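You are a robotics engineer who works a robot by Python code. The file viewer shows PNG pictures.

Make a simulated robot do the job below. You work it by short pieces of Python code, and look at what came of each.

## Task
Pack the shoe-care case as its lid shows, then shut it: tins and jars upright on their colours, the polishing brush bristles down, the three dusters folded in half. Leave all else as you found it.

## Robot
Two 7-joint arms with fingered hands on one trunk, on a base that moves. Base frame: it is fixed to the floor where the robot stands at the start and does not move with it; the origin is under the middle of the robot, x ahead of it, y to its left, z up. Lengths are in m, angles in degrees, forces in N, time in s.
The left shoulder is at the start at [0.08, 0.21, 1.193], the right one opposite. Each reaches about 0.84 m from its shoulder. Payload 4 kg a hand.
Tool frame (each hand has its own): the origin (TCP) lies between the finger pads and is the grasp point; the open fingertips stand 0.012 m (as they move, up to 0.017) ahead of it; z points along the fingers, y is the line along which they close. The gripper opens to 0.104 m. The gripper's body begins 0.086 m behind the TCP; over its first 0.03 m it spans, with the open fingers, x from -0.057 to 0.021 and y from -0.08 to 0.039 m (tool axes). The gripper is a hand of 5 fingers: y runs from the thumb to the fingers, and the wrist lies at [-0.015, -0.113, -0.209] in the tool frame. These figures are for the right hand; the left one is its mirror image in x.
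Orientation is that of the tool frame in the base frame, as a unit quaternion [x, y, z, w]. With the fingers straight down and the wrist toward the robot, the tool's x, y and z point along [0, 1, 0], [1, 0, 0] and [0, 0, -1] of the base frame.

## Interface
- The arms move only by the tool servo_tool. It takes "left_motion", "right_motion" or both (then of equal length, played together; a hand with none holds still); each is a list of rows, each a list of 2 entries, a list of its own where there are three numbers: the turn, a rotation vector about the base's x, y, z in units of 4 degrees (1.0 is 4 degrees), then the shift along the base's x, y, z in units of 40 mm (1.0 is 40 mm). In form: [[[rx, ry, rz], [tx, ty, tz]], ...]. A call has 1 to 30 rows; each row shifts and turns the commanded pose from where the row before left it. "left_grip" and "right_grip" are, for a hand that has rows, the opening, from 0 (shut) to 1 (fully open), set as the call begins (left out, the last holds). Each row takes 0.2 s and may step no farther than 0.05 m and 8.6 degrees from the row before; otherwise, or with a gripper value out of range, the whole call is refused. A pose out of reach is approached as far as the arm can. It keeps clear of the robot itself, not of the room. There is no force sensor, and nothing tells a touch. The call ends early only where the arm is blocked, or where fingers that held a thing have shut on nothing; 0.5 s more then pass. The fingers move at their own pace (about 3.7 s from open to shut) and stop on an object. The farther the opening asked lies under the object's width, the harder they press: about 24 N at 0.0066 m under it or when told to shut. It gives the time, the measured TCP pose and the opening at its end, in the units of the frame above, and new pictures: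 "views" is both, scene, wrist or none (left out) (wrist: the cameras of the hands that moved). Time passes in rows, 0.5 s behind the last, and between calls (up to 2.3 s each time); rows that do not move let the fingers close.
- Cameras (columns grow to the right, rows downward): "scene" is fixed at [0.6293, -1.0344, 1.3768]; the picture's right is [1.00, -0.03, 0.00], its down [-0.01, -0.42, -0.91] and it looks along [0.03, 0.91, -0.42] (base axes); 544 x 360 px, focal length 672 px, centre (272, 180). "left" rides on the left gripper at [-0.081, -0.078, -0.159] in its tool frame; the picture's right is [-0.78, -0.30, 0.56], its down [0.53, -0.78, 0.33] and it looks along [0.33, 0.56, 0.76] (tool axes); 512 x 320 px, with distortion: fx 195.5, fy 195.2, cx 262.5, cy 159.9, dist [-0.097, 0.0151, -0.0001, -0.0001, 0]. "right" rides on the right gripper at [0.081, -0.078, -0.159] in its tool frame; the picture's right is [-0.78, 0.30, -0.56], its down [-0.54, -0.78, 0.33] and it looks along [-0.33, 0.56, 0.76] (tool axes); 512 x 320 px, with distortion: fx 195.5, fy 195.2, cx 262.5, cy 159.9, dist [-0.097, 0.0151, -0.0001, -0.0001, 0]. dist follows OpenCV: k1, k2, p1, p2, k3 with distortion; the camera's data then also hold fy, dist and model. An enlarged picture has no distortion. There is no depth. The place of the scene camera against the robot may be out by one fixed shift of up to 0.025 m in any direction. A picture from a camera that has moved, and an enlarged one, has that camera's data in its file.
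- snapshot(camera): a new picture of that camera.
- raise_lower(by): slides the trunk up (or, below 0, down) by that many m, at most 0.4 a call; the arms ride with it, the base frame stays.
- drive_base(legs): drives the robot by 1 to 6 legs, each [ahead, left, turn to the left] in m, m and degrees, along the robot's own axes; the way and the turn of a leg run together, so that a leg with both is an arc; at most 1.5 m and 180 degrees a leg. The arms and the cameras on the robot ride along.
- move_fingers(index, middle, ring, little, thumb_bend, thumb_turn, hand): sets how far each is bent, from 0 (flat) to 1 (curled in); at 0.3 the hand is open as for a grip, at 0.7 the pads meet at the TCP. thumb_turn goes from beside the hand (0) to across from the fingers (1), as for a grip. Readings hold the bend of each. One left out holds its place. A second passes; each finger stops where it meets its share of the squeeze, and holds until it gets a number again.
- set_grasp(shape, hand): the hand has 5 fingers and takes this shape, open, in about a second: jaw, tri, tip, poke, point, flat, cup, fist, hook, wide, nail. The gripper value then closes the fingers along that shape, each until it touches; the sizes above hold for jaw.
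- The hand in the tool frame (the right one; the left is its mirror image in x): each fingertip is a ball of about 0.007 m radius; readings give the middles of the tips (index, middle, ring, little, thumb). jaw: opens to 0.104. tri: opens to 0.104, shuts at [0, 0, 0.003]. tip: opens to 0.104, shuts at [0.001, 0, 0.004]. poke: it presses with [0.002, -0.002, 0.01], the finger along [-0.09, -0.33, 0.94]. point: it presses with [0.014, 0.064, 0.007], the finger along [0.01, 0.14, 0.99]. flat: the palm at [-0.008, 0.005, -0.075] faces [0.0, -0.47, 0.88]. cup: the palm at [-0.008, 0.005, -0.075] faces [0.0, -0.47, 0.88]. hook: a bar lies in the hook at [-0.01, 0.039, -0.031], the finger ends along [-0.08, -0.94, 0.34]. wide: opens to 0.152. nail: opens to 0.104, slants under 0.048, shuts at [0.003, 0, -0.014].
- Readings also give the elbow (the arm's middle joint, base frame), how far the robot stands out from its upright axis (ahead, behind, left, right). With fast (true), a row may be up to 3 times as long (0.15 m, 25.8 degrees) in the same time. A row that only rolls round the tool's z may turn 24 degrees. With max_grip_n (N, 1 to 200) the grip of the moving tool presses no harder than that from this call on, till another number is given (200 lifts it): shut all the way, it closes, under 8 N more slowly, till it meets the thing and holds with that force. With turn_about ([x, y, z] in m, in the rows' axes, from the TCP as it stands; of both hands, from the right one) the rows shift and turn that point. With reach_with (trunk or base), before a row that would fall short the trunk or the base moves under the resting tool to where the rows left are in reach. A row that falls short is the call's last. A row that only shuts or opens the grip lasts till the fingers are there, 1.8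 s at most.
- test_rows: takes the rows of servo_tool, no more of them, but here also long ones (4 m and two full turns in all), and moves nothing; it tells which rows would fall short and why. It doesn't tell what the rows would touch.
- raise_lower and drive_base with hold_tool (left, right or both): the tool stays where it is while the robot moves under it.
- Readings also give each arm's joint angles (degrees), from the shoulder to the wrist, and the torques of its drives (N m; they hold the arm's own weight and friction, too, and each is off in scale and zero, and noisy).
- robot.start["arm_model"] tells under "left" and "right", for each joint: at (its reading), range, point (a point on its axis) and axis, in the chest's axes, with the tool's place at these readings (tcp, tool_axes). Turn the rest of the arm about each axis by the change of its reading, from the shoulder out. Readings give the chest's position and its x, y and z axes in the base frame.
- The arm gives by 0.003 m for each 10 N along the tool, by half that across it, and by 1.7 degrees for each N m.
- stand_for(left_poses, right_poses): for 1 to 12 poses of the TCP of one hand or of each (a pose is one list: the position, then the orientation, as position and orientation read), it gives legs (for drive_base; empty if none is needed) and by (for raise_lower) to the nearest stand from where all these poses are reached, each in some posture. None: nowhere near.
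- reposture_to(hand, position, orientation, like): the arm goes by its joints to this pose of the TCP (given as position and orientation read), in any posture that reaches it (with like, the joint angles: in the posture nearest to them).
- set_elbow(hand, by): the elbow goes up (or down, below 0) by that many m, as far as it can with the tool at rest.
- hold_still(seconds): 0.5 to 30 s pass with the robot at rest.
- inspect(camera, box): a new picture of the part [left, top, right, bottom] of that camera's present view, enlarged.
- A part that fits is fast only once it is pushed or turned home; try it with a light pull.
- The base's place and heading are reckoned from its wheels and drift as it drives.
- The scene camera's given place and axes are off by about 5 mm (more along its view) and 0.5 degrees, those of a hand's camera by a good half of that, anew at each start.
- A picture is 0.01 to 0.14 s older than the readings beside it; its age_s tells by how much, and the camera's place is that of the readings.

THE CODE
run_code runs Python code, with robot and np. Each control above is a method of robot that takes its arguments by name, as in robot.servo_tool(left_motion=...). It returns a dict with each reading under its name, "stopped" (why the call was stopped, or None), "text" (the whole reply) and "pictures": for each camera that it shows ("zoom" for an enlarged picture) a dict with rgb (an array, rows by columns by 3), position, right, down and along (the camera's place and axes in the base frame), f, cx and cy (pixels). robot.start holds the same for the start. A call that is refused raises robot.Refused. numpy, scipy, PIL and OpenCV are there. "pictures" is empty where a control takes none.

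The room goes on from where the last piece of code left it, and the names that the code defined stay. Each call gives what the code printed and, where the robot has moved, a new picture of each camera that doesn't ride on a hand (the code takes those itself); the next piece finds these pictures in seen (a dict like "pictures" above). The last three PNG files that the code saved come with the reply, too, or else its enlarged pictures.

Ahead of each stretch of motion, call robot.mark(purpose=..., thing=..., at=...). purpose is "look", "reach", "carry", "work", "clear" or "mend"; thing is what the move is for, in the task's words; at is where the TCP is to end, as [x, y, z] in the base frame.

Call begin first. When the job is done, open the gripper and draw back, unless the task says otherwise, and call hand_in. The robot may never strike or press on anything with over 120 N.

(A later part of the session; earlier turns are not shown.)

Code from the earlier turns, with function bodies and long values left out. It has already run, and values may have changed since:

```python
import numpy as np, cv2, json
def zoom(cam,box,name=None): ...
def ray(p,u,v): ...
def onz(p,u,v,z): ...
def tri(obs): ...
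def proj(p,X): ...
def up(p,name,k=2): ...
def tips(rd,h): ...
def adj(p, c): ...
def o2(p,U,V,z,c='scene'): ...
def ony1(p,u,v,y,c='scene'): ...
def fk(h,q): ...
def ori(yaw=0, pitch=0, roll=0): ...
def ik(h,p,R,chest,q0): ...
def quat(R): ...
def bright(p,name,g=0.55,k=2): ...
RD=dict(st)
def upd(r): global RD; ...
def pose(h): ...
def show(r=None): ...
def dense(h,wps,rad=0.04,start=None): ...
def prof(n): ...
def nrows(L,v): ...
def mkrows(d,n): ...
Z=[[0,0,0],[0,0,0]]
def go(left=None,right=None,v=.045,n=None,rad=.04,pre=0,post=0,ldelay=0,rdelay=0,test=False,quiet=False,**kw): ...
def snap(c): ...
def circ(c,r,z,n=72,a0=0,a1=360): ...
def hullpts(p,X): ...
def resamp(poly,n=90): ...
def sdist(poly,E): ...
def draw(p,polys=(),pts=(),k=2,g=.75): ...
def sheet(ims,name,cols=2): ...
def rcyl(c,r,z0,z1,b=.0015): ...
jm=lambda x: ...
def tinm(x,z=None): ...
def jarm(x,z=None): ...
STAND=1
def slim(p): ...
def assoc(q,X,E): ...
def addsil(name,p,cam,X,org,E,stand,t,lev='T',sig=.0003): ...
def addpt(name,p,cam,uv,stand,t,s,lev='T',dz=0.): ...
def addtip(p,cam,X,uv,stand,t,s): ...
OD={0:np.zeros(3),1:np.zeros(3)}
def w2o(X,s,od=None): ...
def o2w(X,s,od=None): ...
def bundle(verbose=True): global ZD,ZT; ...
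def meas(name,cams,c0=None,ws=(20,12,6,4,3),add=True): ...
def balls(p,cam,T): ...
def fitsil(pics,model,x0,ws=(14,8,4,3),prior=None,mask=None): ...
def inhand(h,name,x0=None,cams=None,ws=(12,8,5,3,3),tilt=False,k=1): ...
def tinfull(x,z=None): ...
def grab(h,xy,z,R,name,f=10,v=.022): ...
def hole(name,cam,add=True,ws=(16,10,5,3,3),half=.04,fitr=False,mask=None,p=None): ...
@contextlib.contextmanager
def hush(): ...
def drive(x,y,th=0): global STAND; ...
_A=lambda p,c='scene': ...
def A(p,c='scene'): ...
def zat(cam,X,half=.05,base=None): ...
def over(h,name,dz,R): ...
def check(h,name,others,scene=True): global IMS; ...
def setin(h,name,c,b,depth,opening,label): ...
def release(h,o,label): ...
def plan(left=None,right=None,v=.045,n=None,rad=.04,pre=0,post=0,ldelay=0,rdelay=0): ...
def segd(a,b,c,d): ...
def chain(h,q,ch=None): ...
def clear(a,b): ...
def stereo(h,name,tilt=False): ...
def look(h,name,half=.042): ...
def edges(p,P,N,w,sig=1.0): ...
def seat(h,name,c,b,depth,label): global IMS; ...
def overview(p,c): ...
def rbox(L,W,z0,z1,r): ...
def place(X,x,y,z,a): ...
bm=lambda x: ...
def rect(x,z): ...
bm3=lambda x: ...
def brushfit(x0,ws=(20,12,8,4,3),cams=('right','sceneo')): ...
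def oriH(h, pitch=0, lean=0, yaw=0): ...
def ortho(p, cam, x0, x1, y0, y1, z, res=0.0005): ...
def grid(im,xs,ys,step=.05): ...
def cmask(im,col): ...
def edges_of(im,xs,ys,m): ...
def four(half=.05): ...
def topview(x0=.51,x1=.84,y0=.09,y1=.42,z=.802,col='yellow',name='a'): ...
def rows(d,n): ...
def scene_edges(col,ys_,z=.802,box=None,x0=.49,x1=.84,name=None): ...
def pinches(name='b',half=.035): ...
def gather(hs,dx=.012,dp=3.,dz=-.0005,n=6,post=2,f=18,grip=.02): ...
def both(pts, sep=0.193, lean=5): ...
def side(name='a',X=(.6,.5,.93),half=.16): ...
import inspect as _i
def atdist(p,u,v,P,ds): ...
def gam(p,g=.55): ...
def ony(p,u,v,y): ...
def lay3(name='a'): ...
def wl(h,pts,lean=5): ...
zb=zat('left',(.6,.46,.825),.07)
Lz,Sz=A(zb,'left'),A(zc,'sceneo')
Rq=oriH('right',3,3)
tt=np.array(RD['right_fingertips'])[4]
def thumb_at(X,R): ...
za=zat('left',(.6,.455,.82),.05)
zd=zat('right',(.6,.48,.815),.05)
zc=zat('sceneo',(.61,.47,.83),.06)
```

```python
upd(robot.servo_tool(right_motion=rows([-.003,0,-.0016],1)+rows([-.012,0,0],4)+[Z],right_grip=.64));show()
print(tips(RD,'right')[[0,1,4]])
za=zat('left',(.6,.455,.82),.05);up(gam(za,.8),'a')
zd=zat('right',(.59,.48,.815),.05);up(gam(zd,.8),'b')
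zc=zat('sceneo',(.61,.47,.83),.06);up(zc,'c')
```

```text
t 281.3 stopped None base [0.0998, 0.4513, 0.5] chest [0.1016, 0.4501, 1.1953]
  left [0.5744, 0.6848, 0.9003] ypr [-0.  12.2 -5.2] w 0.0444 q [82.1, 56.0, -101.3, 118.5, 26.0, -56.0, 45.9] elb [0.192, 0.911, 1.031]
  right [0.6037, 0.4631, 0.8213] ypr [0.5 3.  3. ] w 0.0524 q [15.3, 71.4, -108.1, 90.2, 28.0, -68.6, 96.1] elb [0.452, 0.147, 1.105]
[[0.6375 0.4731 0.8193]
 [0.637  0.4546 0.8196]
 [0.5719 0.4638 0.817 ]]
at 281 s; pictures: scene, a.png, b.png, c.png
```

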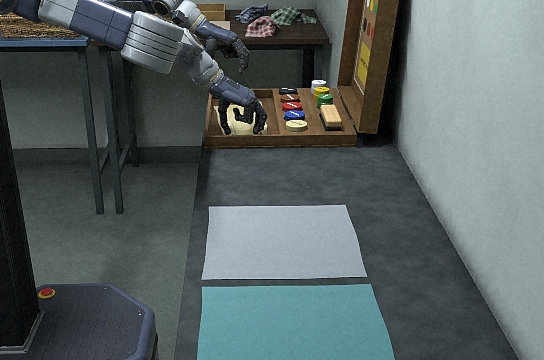

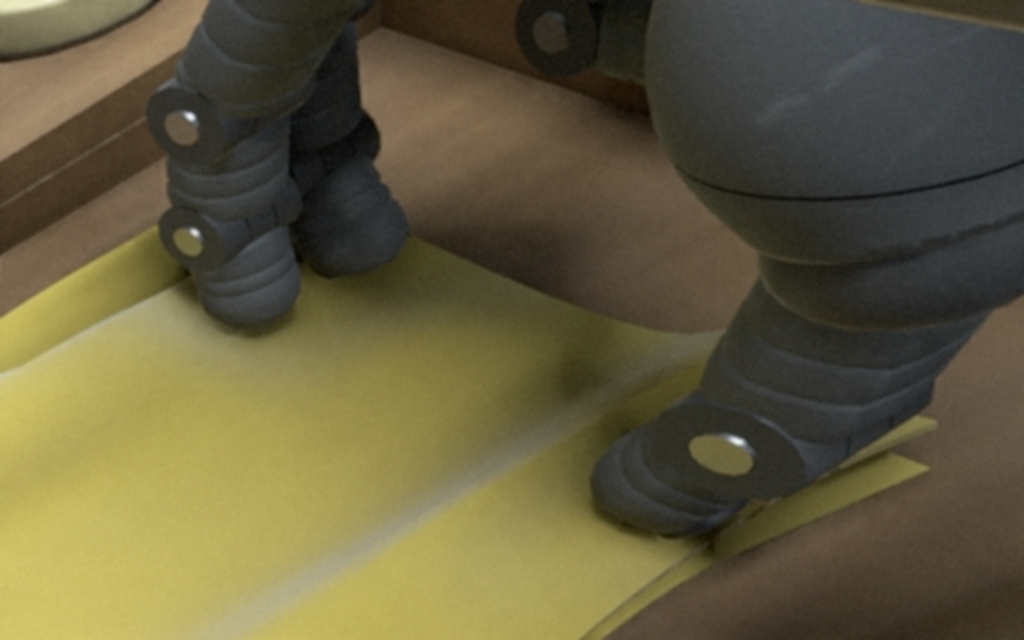

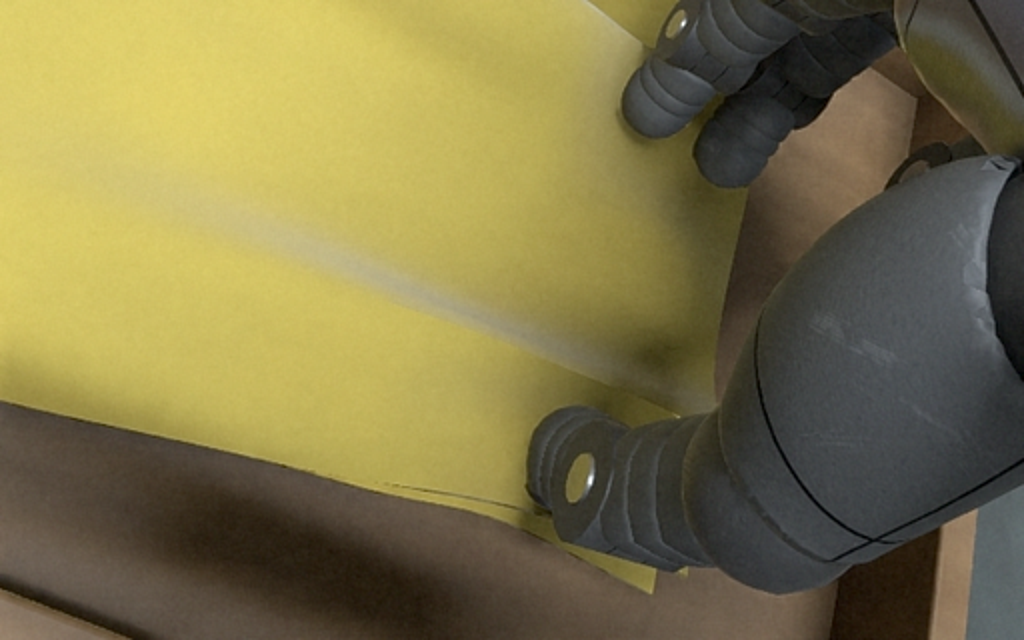

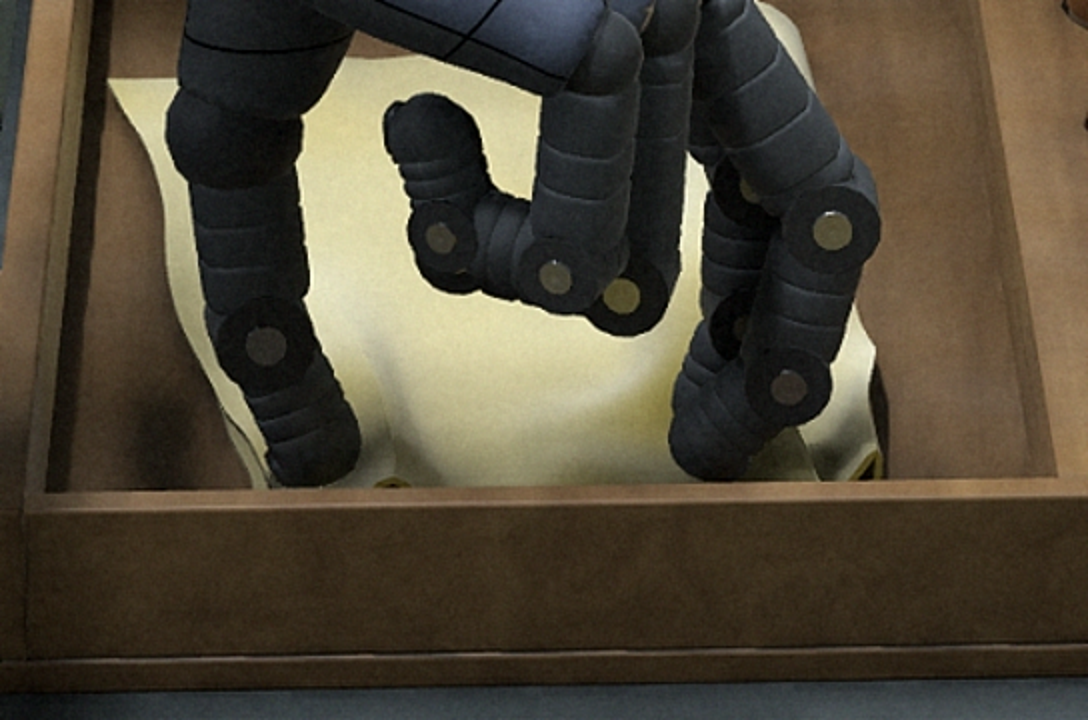

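```python
robot.mark(purpose='clear',thing='yellow duster',at=[.61,.31,.92])
L=wl('left',[(.59,.62,.925,22),(.61,.52,.92,35)],lean=0)
Rr=[((.599,.463,.8213),Rq),((.598,.462,.885),oriH('right',8,3)),((.61,.312,.92),oriH('right',35,0))]
t=go(left=L,right=Rr,n=10,rad=.02,test=True)
if 'every row' in t['text']:
    go(left=L,right=Rr,n=10,rad=.02,left_grip=.64,right_grip=.64)
    zc=zat('sceneo',(.61,.57,.82),.08);up(zc,'a');topview(.5,.72,.39,.76,.812,None,'b')
print({k:v for k,v in RD.items() if 'stand' in k or 'out' in k})
```

```text
10 rows: every row is in reach
left fingertips at the last pose, as now bent (base frame): [[0.637, 0.511, 0.933], [0.637, 0.529, 0.933], [0.574, 0.545, 0.961], [0.569, 0.557, 0.966], [0.588, 0.52, 0.9]]
right fingertips at the last pose, as now bent (base frame): [[0.641, 0.321, 0.935], [0.64, 0.303, 0.936], [0.571, 0.287, 0.963], [0.567, 0.276, 0.968], [0.587, 0.313, 0.898]]
t 284.6 stopped None base [0.0999, 0.4513, 0.5] chest [0.1022, 0.4489, 1.1942]
  left [0.6109, 0.5202, 0.92] ypr [ 0.2 34.8  0. ] w 0.0648 q [47.9, 33.3, -101.1, 112.3, -31.5, -69.7, 68.4] elb [0.276, 0.798, 0.946]
  right [0.6115, 0.3126, 0.9188] ypr [-0.1 34.9  0. ] w 0.0676 q [43.3, 79.5, -127.1, 116.9, -14.8, -77.3, 114.0] elb [0.387, 0.025, 1.151]
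{"left joints allow a turn about the tool's z of": [80.0, -210.0], "right joints allow a turn about the tool's z of": [240.0, -40.0], 'stands out': [0.56, 0.27, 0.42, 0.5]}
at 285 s; pictures: scene, a.png, b.png
```

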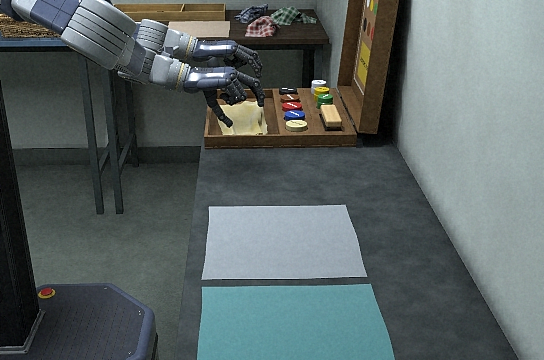

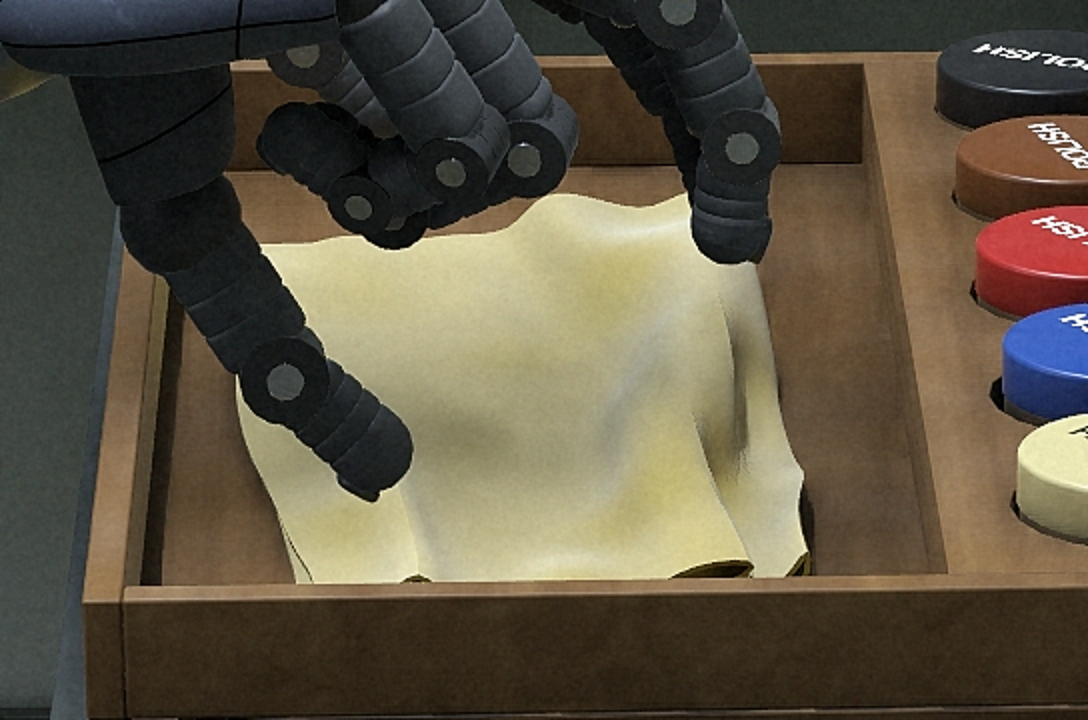

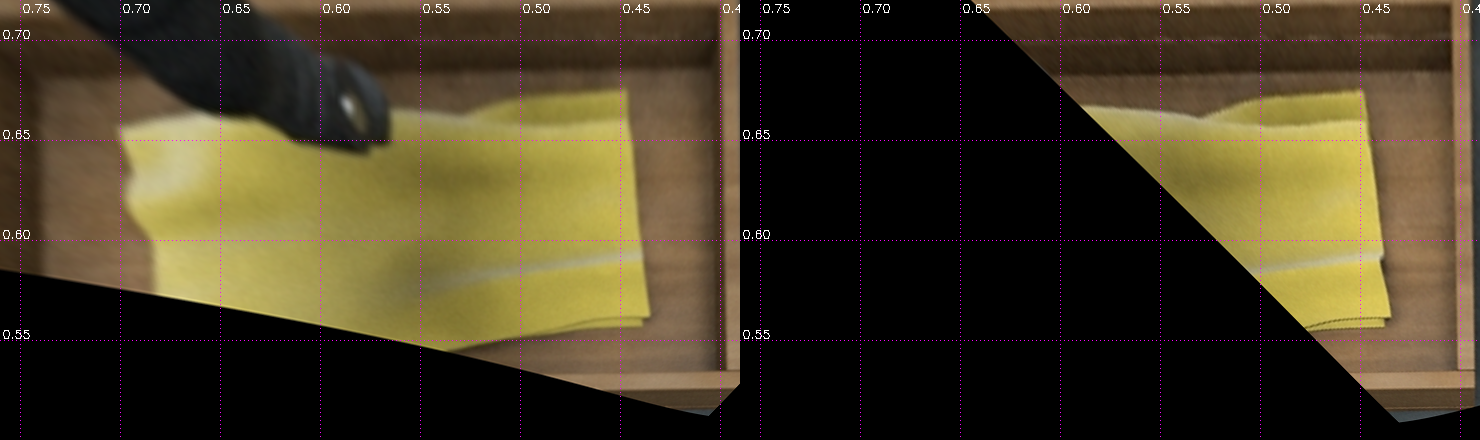

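```python
for bx in(.02,.06):
  ch=np.array([bx,.02,1.195]);qs={h:np.array(RD[h+'_joint angles']) for h in('left','right')};print('base',bx)
  for x,z,pt in[(.53,.92,35),(.54,.785,35),(.52,.775,55),(.505,.772,75),(.503,.806,75),(.50,.9,50),(.49,1.0,30),(.48,1.05,20)]:
    cs={};es=[]
    for h,y in(('left',.085),('right',-.123)):
        qs[h],e=ik(h,np.array([x,y,z]),oriH(h,pt,0),ch,qs[h]);cs[h]=chain(h,qs[h],ch);es.append(round(e,2))
    print((x,z,pt),qs['left'].round(),qs['right'].round(),es,round(clear(cs['left'],cs['right']),3),cs['left']['el'].round(2),cs['right']['el'].round(2),cs['left']['wr'].round(2))
zc=zat('sceneo',(.55,-.02,.8),.09);up(zc,'a')
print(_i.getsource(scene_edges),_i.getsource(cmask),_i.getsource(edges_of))
```

```text
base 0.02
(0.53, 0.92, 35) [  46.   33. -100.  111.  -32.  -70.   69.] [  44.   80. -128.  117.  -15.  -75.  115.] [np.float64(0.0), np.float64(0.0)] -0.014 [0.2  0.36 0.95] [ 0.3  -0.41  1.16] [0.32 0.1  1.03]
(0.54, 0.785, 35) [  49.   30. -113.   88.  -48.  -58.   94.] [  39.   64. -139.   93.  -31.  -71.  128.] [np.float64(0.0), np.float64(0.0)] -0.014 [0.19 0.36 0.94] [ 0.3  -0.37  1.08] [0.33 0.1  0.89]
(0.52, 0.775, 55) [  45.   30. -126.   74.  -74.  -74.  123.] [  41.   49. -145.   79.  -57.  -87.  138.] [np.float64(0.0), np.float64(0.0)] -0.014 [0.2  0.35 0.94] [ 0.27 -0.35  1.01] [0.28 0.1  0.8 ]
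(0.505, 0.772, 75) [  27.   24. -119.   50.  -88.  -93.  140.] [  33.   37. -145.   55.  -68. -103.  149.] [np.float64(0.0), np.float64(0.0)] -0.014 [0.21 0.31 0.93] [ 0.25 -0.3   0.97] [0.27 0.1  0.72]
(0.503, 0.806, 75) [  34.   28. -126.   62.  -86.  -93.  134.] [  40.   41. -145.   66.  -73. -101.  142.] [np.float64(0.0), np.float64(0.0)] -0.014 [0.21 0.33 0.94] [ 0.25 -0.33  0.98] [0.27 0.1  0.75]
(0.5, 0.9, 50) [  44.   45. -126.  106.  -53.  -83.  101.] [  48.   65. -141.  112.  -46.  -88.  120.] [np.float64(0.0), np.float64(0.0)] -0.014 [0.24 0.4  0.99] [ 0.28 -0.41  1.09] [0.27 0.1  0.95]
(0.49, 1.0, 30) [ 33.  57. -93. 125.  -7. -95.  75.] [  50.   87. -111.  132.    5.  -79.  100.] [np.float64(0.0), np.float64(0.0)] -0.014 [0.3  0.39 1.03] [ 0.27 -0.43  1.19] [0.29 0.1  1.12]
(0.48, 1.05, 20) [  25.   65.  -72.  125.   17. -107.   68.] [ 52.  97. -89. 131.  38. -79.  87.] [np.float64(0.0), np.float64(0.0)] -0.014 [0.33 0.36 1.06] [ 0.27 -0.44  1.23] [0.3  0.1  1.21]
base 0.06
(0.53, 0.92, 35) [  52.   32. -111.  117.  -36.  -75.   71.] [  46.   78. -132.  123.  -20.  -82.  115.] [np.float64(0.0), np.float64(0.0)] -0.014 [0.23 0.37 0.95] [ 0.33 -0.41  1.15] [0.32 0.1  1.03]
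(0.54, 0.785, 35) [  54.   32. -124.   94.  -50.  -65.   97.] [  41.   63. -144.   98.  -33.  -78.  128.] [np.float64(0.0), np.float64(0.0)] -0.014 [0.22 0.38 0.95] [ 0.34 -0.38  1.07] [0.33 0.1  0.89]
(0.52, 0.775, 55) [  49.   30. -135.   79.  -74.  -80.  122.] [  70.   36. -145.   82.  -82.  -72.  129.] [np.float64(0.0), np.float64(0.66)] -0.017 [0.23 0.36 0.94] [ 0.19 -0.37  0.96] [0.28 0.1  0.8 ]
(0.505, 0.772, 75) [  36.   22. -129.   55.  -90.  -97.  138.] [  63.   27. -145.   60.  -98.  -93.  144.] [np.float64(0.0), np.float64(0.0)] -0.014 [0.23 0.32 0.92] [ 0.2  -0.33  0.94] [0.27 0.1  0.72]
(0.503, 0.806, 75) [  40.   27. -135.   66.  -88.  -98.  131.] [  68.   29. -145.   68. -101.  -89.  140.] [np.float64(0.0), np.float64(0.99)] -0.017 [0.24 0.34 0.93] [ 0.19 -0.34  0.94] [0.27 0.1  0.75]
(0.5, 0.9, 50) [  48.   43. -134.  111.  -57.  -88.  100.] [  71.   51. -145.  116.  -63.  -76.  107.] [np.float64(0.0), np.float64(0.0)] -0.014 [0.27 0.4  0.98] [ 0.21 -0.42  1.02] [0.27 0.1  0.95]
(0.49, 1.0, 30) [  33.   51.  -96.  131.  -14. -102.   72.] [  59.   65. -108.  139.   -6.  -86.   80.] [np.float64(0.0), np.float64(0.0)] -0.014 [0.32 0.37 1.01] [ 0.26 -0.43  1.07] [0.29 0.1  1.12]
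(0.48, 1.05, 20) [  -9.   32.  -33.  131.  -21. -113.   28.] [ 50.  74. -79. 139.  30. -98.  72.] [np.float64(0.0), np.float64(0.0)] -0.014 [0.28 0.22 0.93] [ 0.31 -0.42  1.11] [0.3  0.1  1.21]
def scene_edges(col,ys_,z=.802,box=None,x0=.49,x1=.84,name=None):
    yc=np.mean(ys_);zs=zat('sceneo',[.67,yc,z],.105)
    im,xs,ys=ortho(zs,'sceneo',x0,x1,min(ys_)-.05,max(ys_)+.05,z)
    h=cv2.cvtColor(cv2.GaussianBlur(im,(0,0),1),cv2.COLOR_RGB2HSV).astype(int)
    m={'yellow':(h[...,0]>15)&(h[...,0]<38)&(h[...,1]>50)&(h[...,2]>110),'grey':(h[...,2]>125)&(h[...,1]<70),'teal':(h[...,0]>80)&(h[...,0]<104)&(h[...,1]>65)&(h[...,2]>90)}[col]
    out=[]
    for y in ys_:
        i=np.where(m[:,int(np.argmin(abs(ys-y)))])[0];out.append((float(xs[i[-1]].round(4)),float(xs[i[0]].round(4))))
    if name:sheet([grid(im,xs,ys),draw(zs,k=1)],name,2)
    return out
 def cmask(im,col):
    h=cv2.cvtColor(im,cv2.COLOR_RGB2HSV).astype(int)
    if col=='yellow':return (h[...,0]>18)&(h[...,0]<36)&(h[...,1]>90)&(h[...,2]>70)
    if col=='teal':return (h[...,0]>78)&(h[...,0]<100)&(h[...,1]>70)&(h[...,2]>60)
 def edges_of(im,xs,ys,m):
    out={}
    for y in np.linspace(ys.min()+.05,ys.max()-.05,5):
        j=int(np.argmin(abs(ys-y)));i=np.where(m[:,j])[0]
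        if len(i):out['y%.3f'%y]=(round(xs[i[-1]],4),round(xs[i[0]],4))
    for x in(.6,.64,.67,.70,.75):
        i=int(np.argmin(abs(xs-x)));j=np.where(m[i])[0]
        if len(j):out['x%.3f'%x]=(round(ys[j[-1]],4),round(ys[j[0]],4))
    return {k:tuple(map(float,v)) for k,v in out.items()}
at 285 s; pictures: a.png
```

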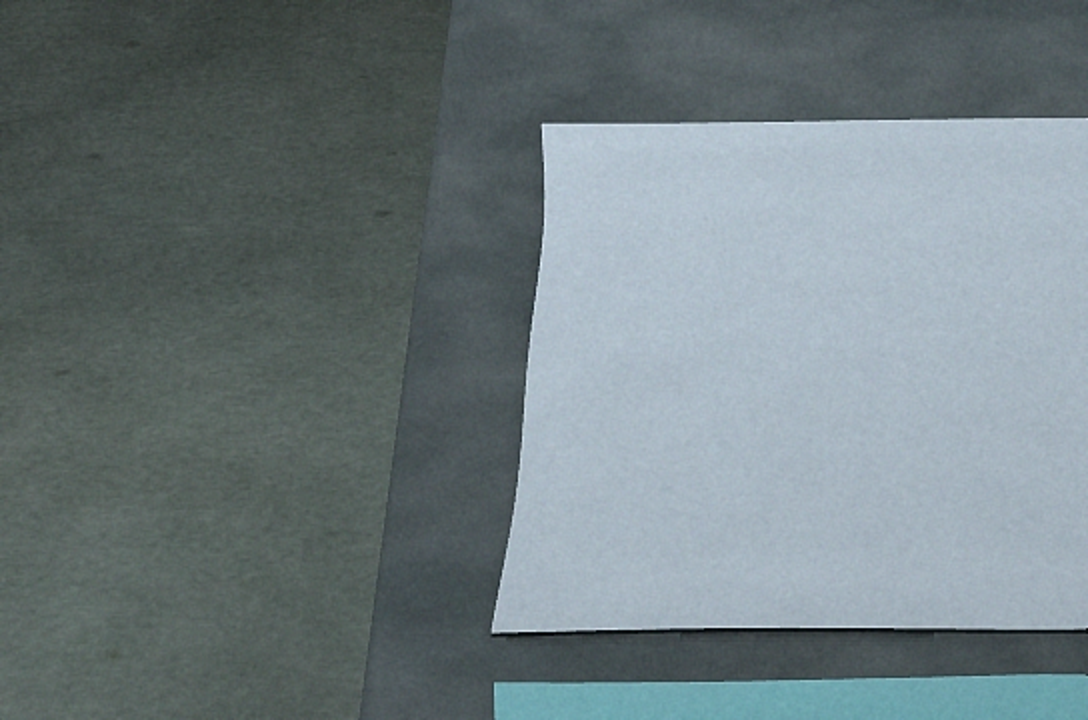

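```python
S=A(zc,'sceneo');print([onz(S,u/2,v/2,.8006).round(4).tolist() for u,v in((452,2),(405,360),(359,718))],[onz(S,u/2,v/2,.802).round(4).tolist() for u,v in((542,124),(544,210),(525,400),(492,633))])
robot.mark(purpose='reach',thing='grey duster',at=[.54,.085,.79])
drive(0.005,0.012,0.5)
print(RD.get('stopped'),OD[STAND])
sheet([draw(snap('left'),k=1),draw(snap('right'),k=1)],'a',2);topview(.48,.84,-.2,.16,.802,None,'b')
```

```text
[[0.5127, 0.1852, 0.8006], [0.5152, -0.0205, 0.8006], [0.5172, -0.1763, 0.8006]] [[0.5428, 0.1044, 0.802], [0.5458, 0.0547, 0.802], [0.5462, -0.0434, 0.802], [0.5444, -0.1459, 0.802]]
t 287.8 stopped None base [0.0059, 0.01, 0.4] chest [0.007, 0.0068, 1.1942]
  left [0.5154, 0.0803, 0.9197] ypr [ 0.3 34.8  0.2] w 0.0648 q [48.1, 33.2, -101.2, 112.3, -31.6, -69.6, 68.5] elb [0.179, 0.357, 0.946]
  right [0.5167, -0.128, 0.9191] ypr [ 0.  34.9  0. ] w 0.0676 q [43.3, 79.6, -127.0, 117.0, -14.8, -77.3, 114.0] elb [0.293, -0.416, 1.152]
None [-0.0037 -0.0056 -0.0048]
at 288 s; pictures: scene, a.png, b.png
```

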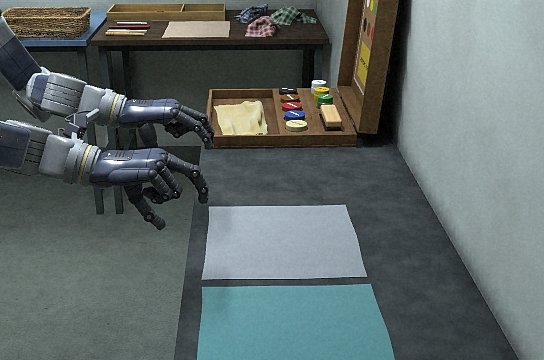

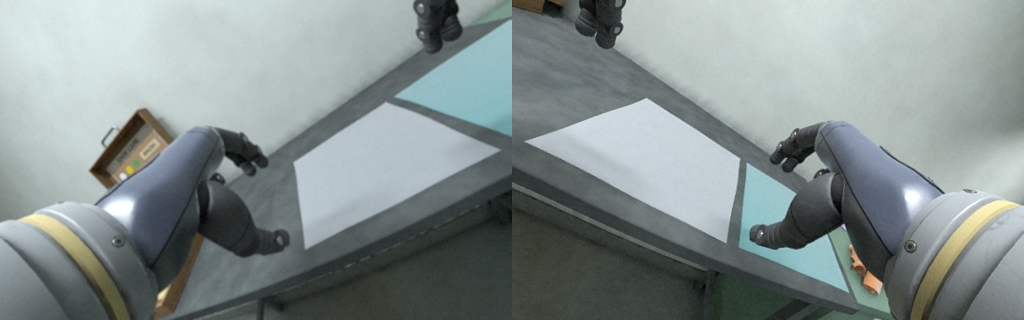

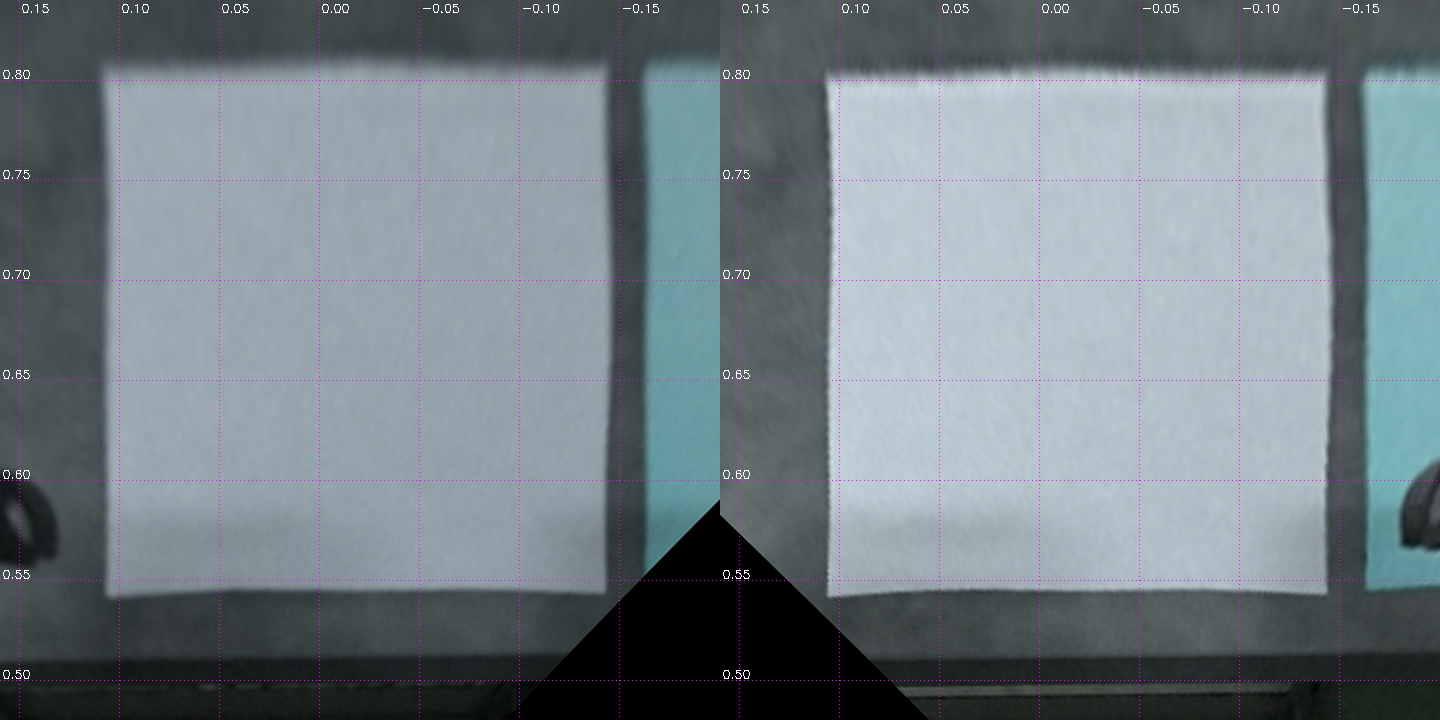

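```python
def ftip(h,o=None):
    f=np.array(RD[h+'_fingertips'])[:2].mean(0)
    if o is not None:f[1]+=(o*.104-RD[h+'_width'])/2
    return f
def fat(h,F,pitch,lean=3,o=None):
    R=oriH(h,pitch,lean);return (np.array(F)-R@ftip(h,o),R)
print(RD['left_fingertips'],RD['right_fingertips'])
YL,YR=.082,-.1195
robot.mark(purpose='reach',thing='grey duster',at=[.54,YL,.795])
m={h:[fat(h,(.579,y,.85),22,o=.76),fat(h,(.581,y,.8075),22,o=.76)] for h,y in(('left',YL),('right',YR))}
t=go(**m,n=7,rad=.02,test=True)
if 'every row' in t['text']:
    go(**m,n=7,rad=.02,left_grip=.76,right_grip=.76,max_grip_n=16)
    for h in('left','right'):print(tips(RD,h)[[0,1,4]])
    def edge3(X=(.53,YR,.795)):
        a=zat('sceneo',X,.06);b=zat('left',X,.06);c=zat('right',(X[0],X[1]+.2,X[2]),.06)
        up(a,'a');sheet([gam(b,.8)['rgb'],gam(c,.8)['rgb']],'b',2);return a,b,c
    e=edge3()
```

```text
[[-0.0087, 0.0395, 0.0041], [0.0092, 0.0395, 0.0041], [0.025, -0.0072, -0.0552], [0.037, -0.0079, -0.0616], [0.0, -0.0403, 0.0033]] [[0.009, 0.0408, 0.0037], [-0.0091, 0.0402, 0.0035], [-0.0249, -0.0066, -0.0552], [-0.0369, -0.0083, -0.0613], [-0.0002, -0.0414, 0.003]]
7 rows: every row is in reach
left fingertips at the last pose, as now bent (base frame): [[0.575, 0.073, 0.805], [0.575, 0.091, 0.805], [0.51, 0.11, 0.841], [0.506, 0.122, 0.846], [0.499, 0.082, 0.775]]
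right fingertips at the last pose, as now bent (base frame): [[0.575, -0.11, 0.805], [0.575, -0.128, 0.804], [0.509, -0.147, 0.842], [0.506, -0.159, 0.846], [0.499, -0.119, 0.775]]
t 289.7 stopped None base [0.0059, 0.0099, 0.5] chest [0.0064, 0.0076, 1.1952]
  left [0.5357, 0.0821, 0.7941] ypr [ 0.3 22.2 -3.3] w 0.0788 q [48.3, 31.3, -100.4, 93.3, -22.6, -54.2, 72.2] elb [0.173, 0.351, 0.941]
  right [0.5363, -0.1187, 0.7946] ypr [ 0.2 21.9  3. ] w 0.0816 q [39.3, 70.4, -130.2, 96.7, -11.1, -59.1, 117.3] elb [0.3, -0.393, 1.107]
[[0.5799 0.0725 0.8083]
 [0.5807 0.0917 0.807 ]
 [0.4929 0.0819 0.7736]]
[[ 0.5801 -0.1098  0.8081]
 [ 0.5815 -0.1271  0.8069]
 [ 0.4926 -0.12    0.7747]]
at 290 s; pictures: scene, a.png, b.png
```

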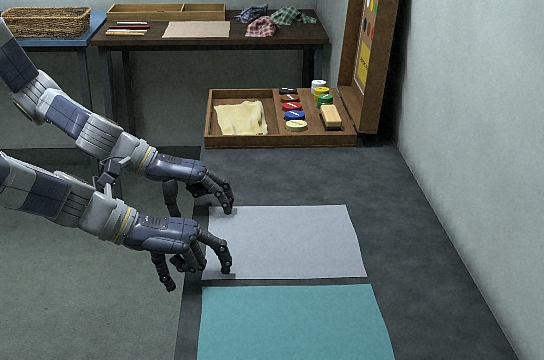

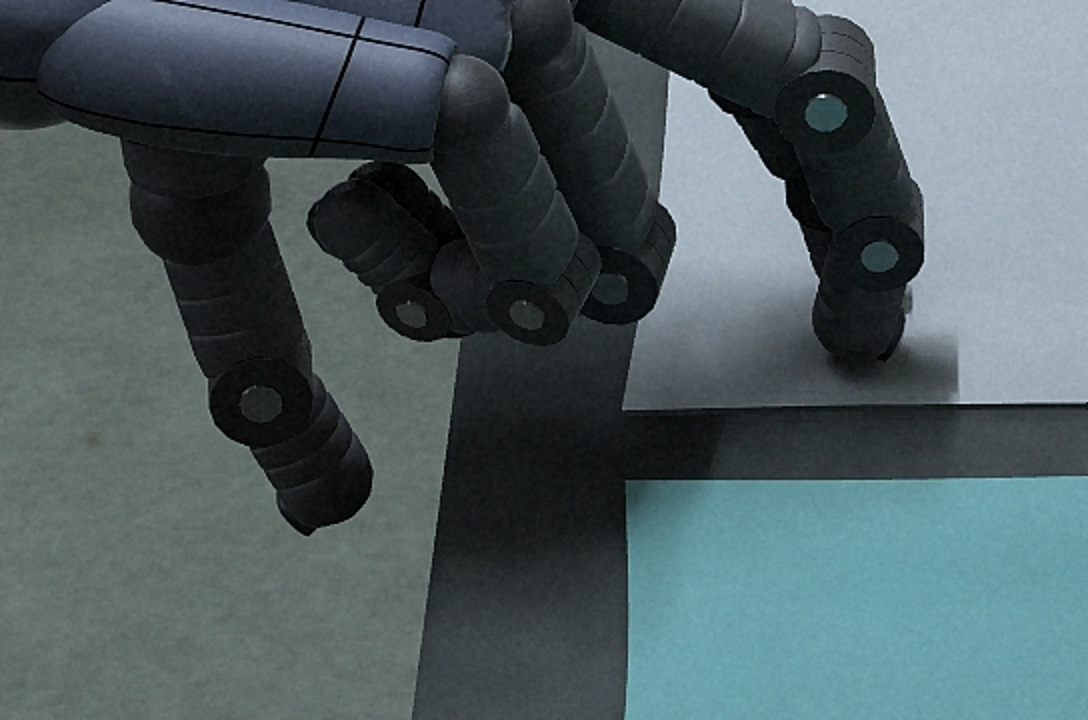

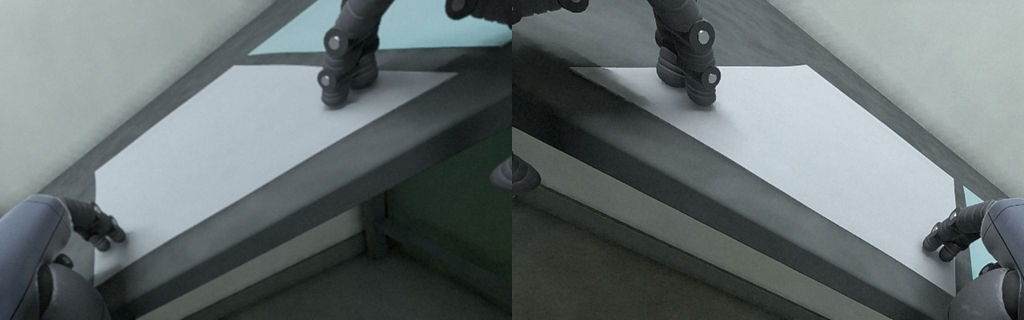

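```python
print('ring PIP',ony(A(e[0],'sceneo'),305,145,-.152),'table edge',[onz(A(e[0],'sceneo'),u/2,v/2,.8006).round(4).tolist() for u,v in((458,345),(412,718))],'corner',onz(A(e[0],'sceneo'),311,205,.802))
robot.mark(purpose='work',thing='grey duster, slide its edge past the table edge',at=[.483,YL,.784])
m={h:[fat(h,(.577,y,.8068),22.5),fat(h,(.55,y,.8068),28),fat(h,(.5225,y,.8068),34)] for h,y in(('left',YL),('right',YR))}
go(**m,n=7,rad=.003)
for h in('left','right'):print(tips(RD,h)[[0,1,4]])
e=edge3((.505,YR,.795))
```

```text
ring PIP [ 0.5439 -0.152   0.8284] table edge [[0.5163, -0.1236, 0.8006], [0.5179, -0.2252, 0.8006]] corner [ 0.5443 -0.1457  0.802 ]
t 291.5 stopped None base [0.0059, 0.0099, 0.5] chest [0.0065, 0.0074, 1.1935]
  left [0.4824, 0.0828, 0.7845] ypr [-0.3 34.  -3.1] w 0.0792 q [68.6, 28.7, -129.1, 96.5, -52.6, -54.5, 93.6] elb [0.124, 0.369, 0.937]
  right [0.4819, -0.1201, 0.7841] ypr [-0.2 34.2  2.8] w 0.0812 q [44.1, 60.2, -141.9, 99.7, -35.8, -75.4, 126.2] elb [0.271, -0.396, 1.058]
[[0.5228 0.0728 0.8074]
 [0.5239 0.092  0.8063]
 [0.4446 0.083  0.7558]]
[[ 0.5219 -0.1115  0.8066]
 [ 0.5231 -0.1286  0.8068]
 [ 0.4434 -0.1211  0.7553]]
at 291 s; pictures: scene, a.png, b.png
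```

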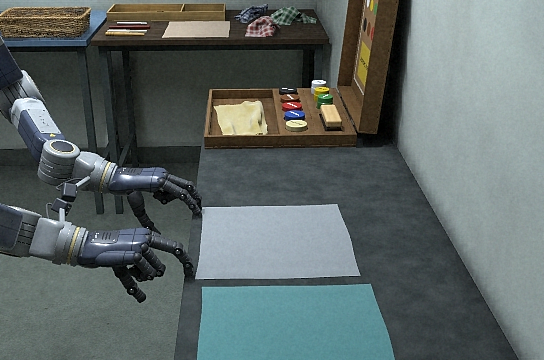

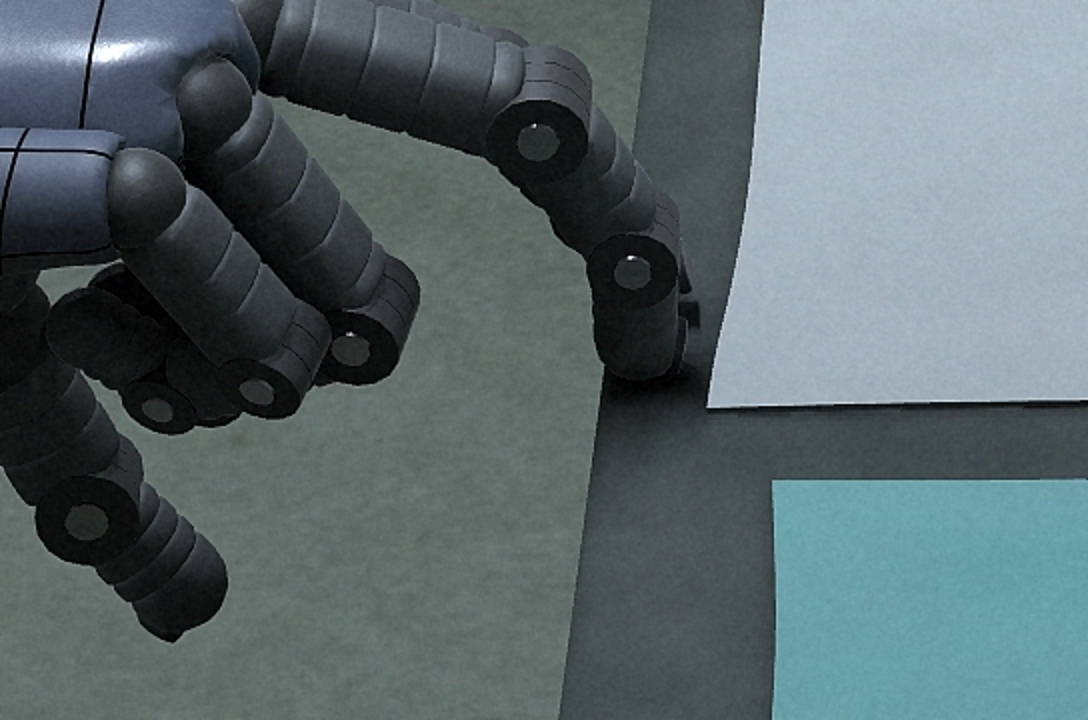

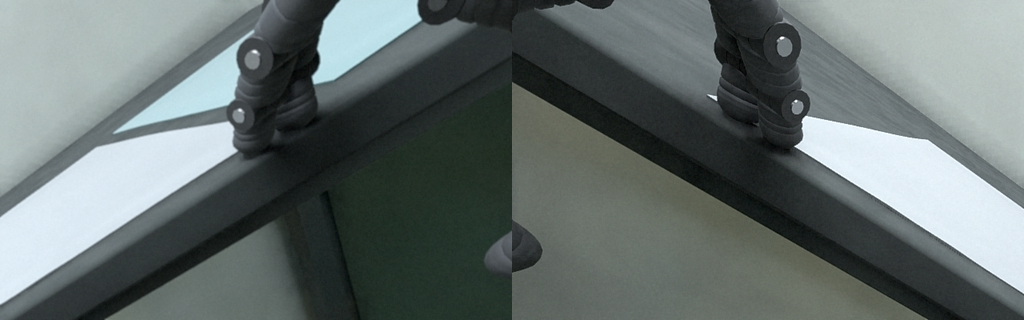

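```python
S=A(e[0],'sceneo');print(onz(S,707/2,408/2,.802),scene_edges('grey',[-.12,-.02,.082]))
robot.mark(purpose='mend',thing='grey duster, fingertips slid off',at=[.528,YL,.79])
m={h:[fat(h,(.528,y,.82),31),fat(h,(.571,y,.82),24),fat(h,(.572,y,.8042),24)] for h,y in(('left',YL),('right',YR))}
go(**m,n=6,rad=.008)
print([m[h][-1][0].round(4) for h in m])
for h in('left','right'):print(tips(RD,h)[[0,1,4]],RD[h+'_fingertips'][:2])
e=edge3((.53,YR,.795))
```

```text
[ 0.5343 -0.1448  0.802 ] [(0.5353, 0.7938), (0.5358, 0.7948), (0.5353, 0.7888)]
t 293.3 stopped None base [0.0058, 0.0099, 0.5] chest [0.0051, 0.0075, 1.1943]
  left [0.5267, 0.0819, 0.7919] ypr [-0.1 24.5 -2.5] w 0.0784 q [53.8, 25.6, -102.5, 94.0, -29.4, -51.6, 70.0] elb [0.145, 0.338, 0.926]
  right [0.5281, -0.1195, 0.7918] ypr [-0.  24.4  3.2] w 0.0816 q [40.7, 68.2, -131.7, 97.3, -16.4, -61.2, 119.2] elb [0.292, -0.396, 1.095]
[array([0.5278, 0.0822, 0.7893]), array([ 0.5281, -0.1197,  0.7892])]
[[0.5716 0.0729 0.8082]
 [0.5708 0.0904 0.8084]
 [0.4847 0.0821 0.7698]] [[-0.0087, 0.0476, 0.0042], [0.0087, 0.0469, 0.0029]]
[[ 0.5719 -0.1103  0.8078]
 [ 0.5726 -0.1278  0.8075]
 [ 0.4853 -0.1206  0.77  ]] [[0.009, 0.0465, 0.0041], [-0.0085, 0.047, 0.0036]]
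at 293 s; pictures: scene, a.png, b.png
```

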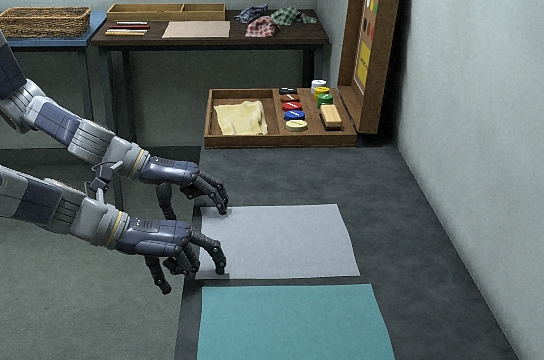

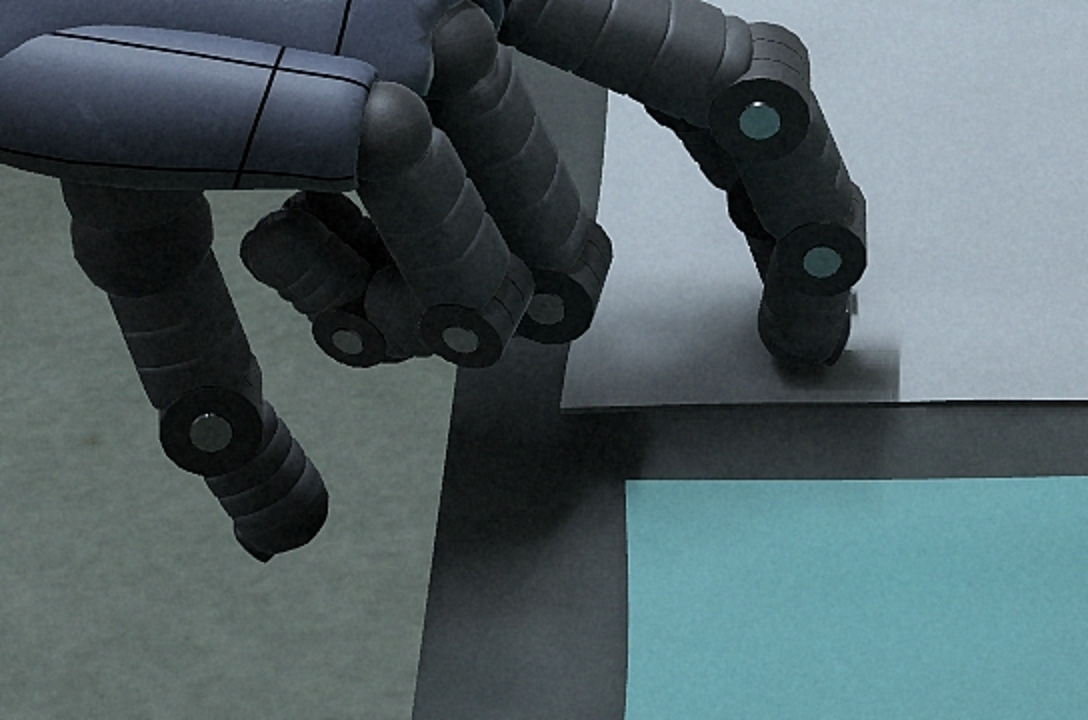

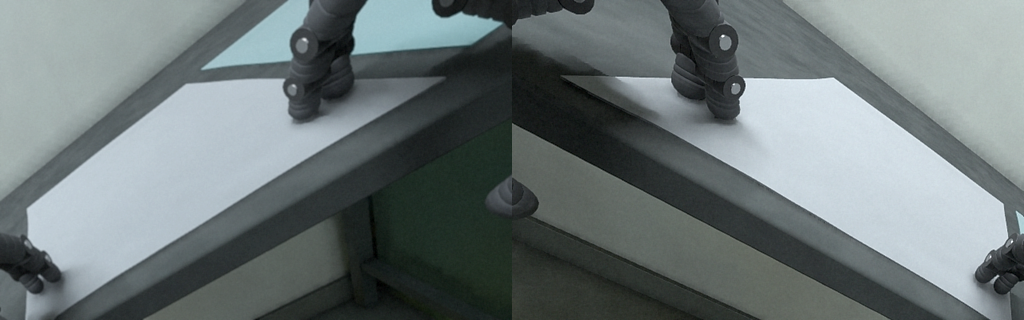

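```python
robot.mark(purpose='work',thing='grey duster, slide its edge past the table edge',at=[.48,YL,.79])
mv=rows([-.003,0,-.001],1)+rows([-.017,0,0],2)
upd(robot.servo_tool(left_motion=mv,right_motion=mv));show()
for h in('left','right'):print(tips(RD,h)[[0,1,4]])
e=edge3((.52,YR,.795));print(scene_edges('grey',[-.12,-.02,.06]))
```

```text
t 294.4 stopped None base [0.0061, 0.0099, 0.5] chest [0.0068, 0.0076, 1.1942]
  left [0.5089, 0.082, 0.7908] ypr [-0.  24.6 -2.6] w 0.0804 q [60.0, 24.9, -109.8, 96.9, -32.0, -52.9, 71.4] elb [0.132, 0.343, 0.925]
  right [0.5108, -0.1193, 0.7907] ypr [-0.2 24.5  3.4] w 0.0832 q [42.5, 66.9, -133.3, 100.2, -18.6, -63.8, 119.2] elb [0.285, -0.401, 1.089]
[[0.5538 0.0731 0.8071]
 [0.5567 0.0905 0.808 ]
 [0.4669 0.0821 0.7686]]
[[ 0.5546 -0.1103  0.8067]
 [ 0.5592 -0.1277  0.8073]
 [ 0.468  -0.1202  0.7688]]
[(0.5268, 0.7828), (0.5358, 0.7828), (0.5263, 0.7773)]
at 294 s; pictures: scene, a.png, b.png
```

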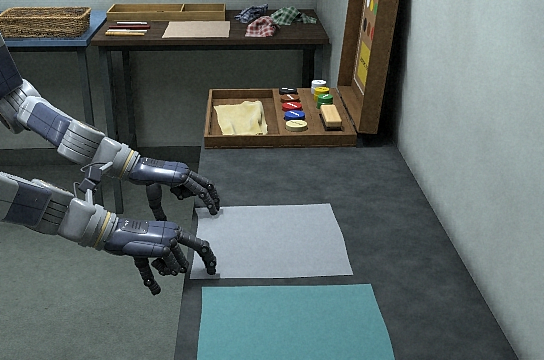

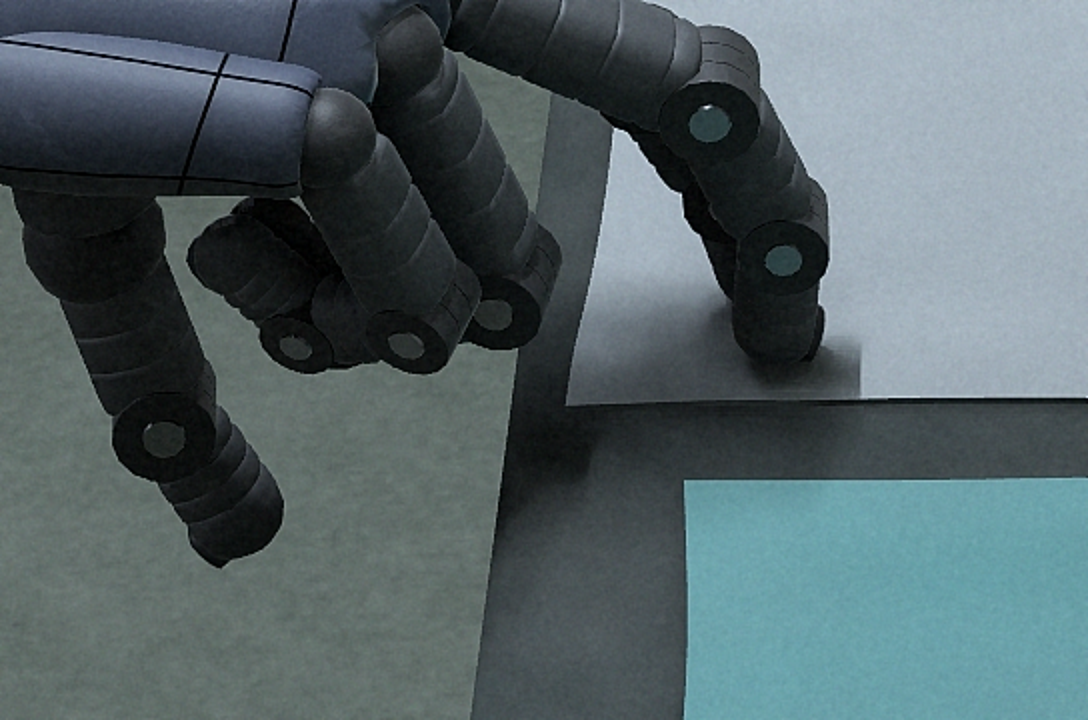

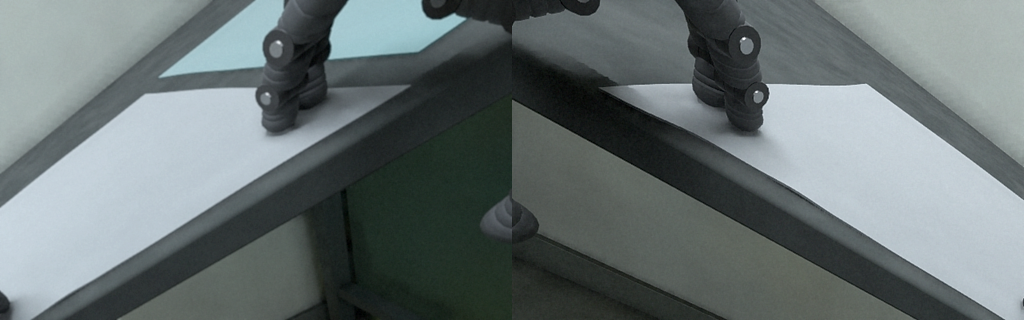

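```python
mv=rows([-.004,0,0],1)+rows([-.027,0,0],3)+rows([-.004,0,0],1)
upd(robot.servo_tool(left_motion=mv,right_motion=mv));show()
for h in('left','right'):print(tips(RD,h)[[0,1,4]])
e=edge3((.505,YR,.795));print(scene_edges('grey',[-.12,-.02,.06]))
up(zat('sceneo',(.51,.05,.795),.07),'c')
```

```text
t 296.1 stopped None base [0.0059, 0.0099, 0.5] chest [0.0064, 0.0074, 1.1942]
  left [0.4744, 0.0827, 0.7915] ypr [-0.1 24.9 -2.4] w 0.078 q [68.2, 27.0, -122.9, 101.9, -35.9, -56.7, 76.8] elb [0.12, 0.361, 0.932]
  right [0.4762, -0.1201, 0.792] ypr [-0.2 24.8  3.4] w 0.0824 q [44.7, 65.8, -137.6, 105.3, -22.3, -69.3, 120.3] elb [0.277, -0.406, 1.085]
[[0.5176 0.0736 0.8077]
 [0.5192 0.0903 0.8071]
 [0.4325 0.0828 0.7691]]
[[ 0.5202 -0.1106  0.8075]
 [ 0.5206 -0.1292  0.8074]
 [ 0.4335 -0.1211  0.7699]]
[(0.5283, 0.7443), (0.5118, 0.7468), (0.5063, 0.7428)]
at 296 s; pictures: scene, a.png, b.png, c.png
```

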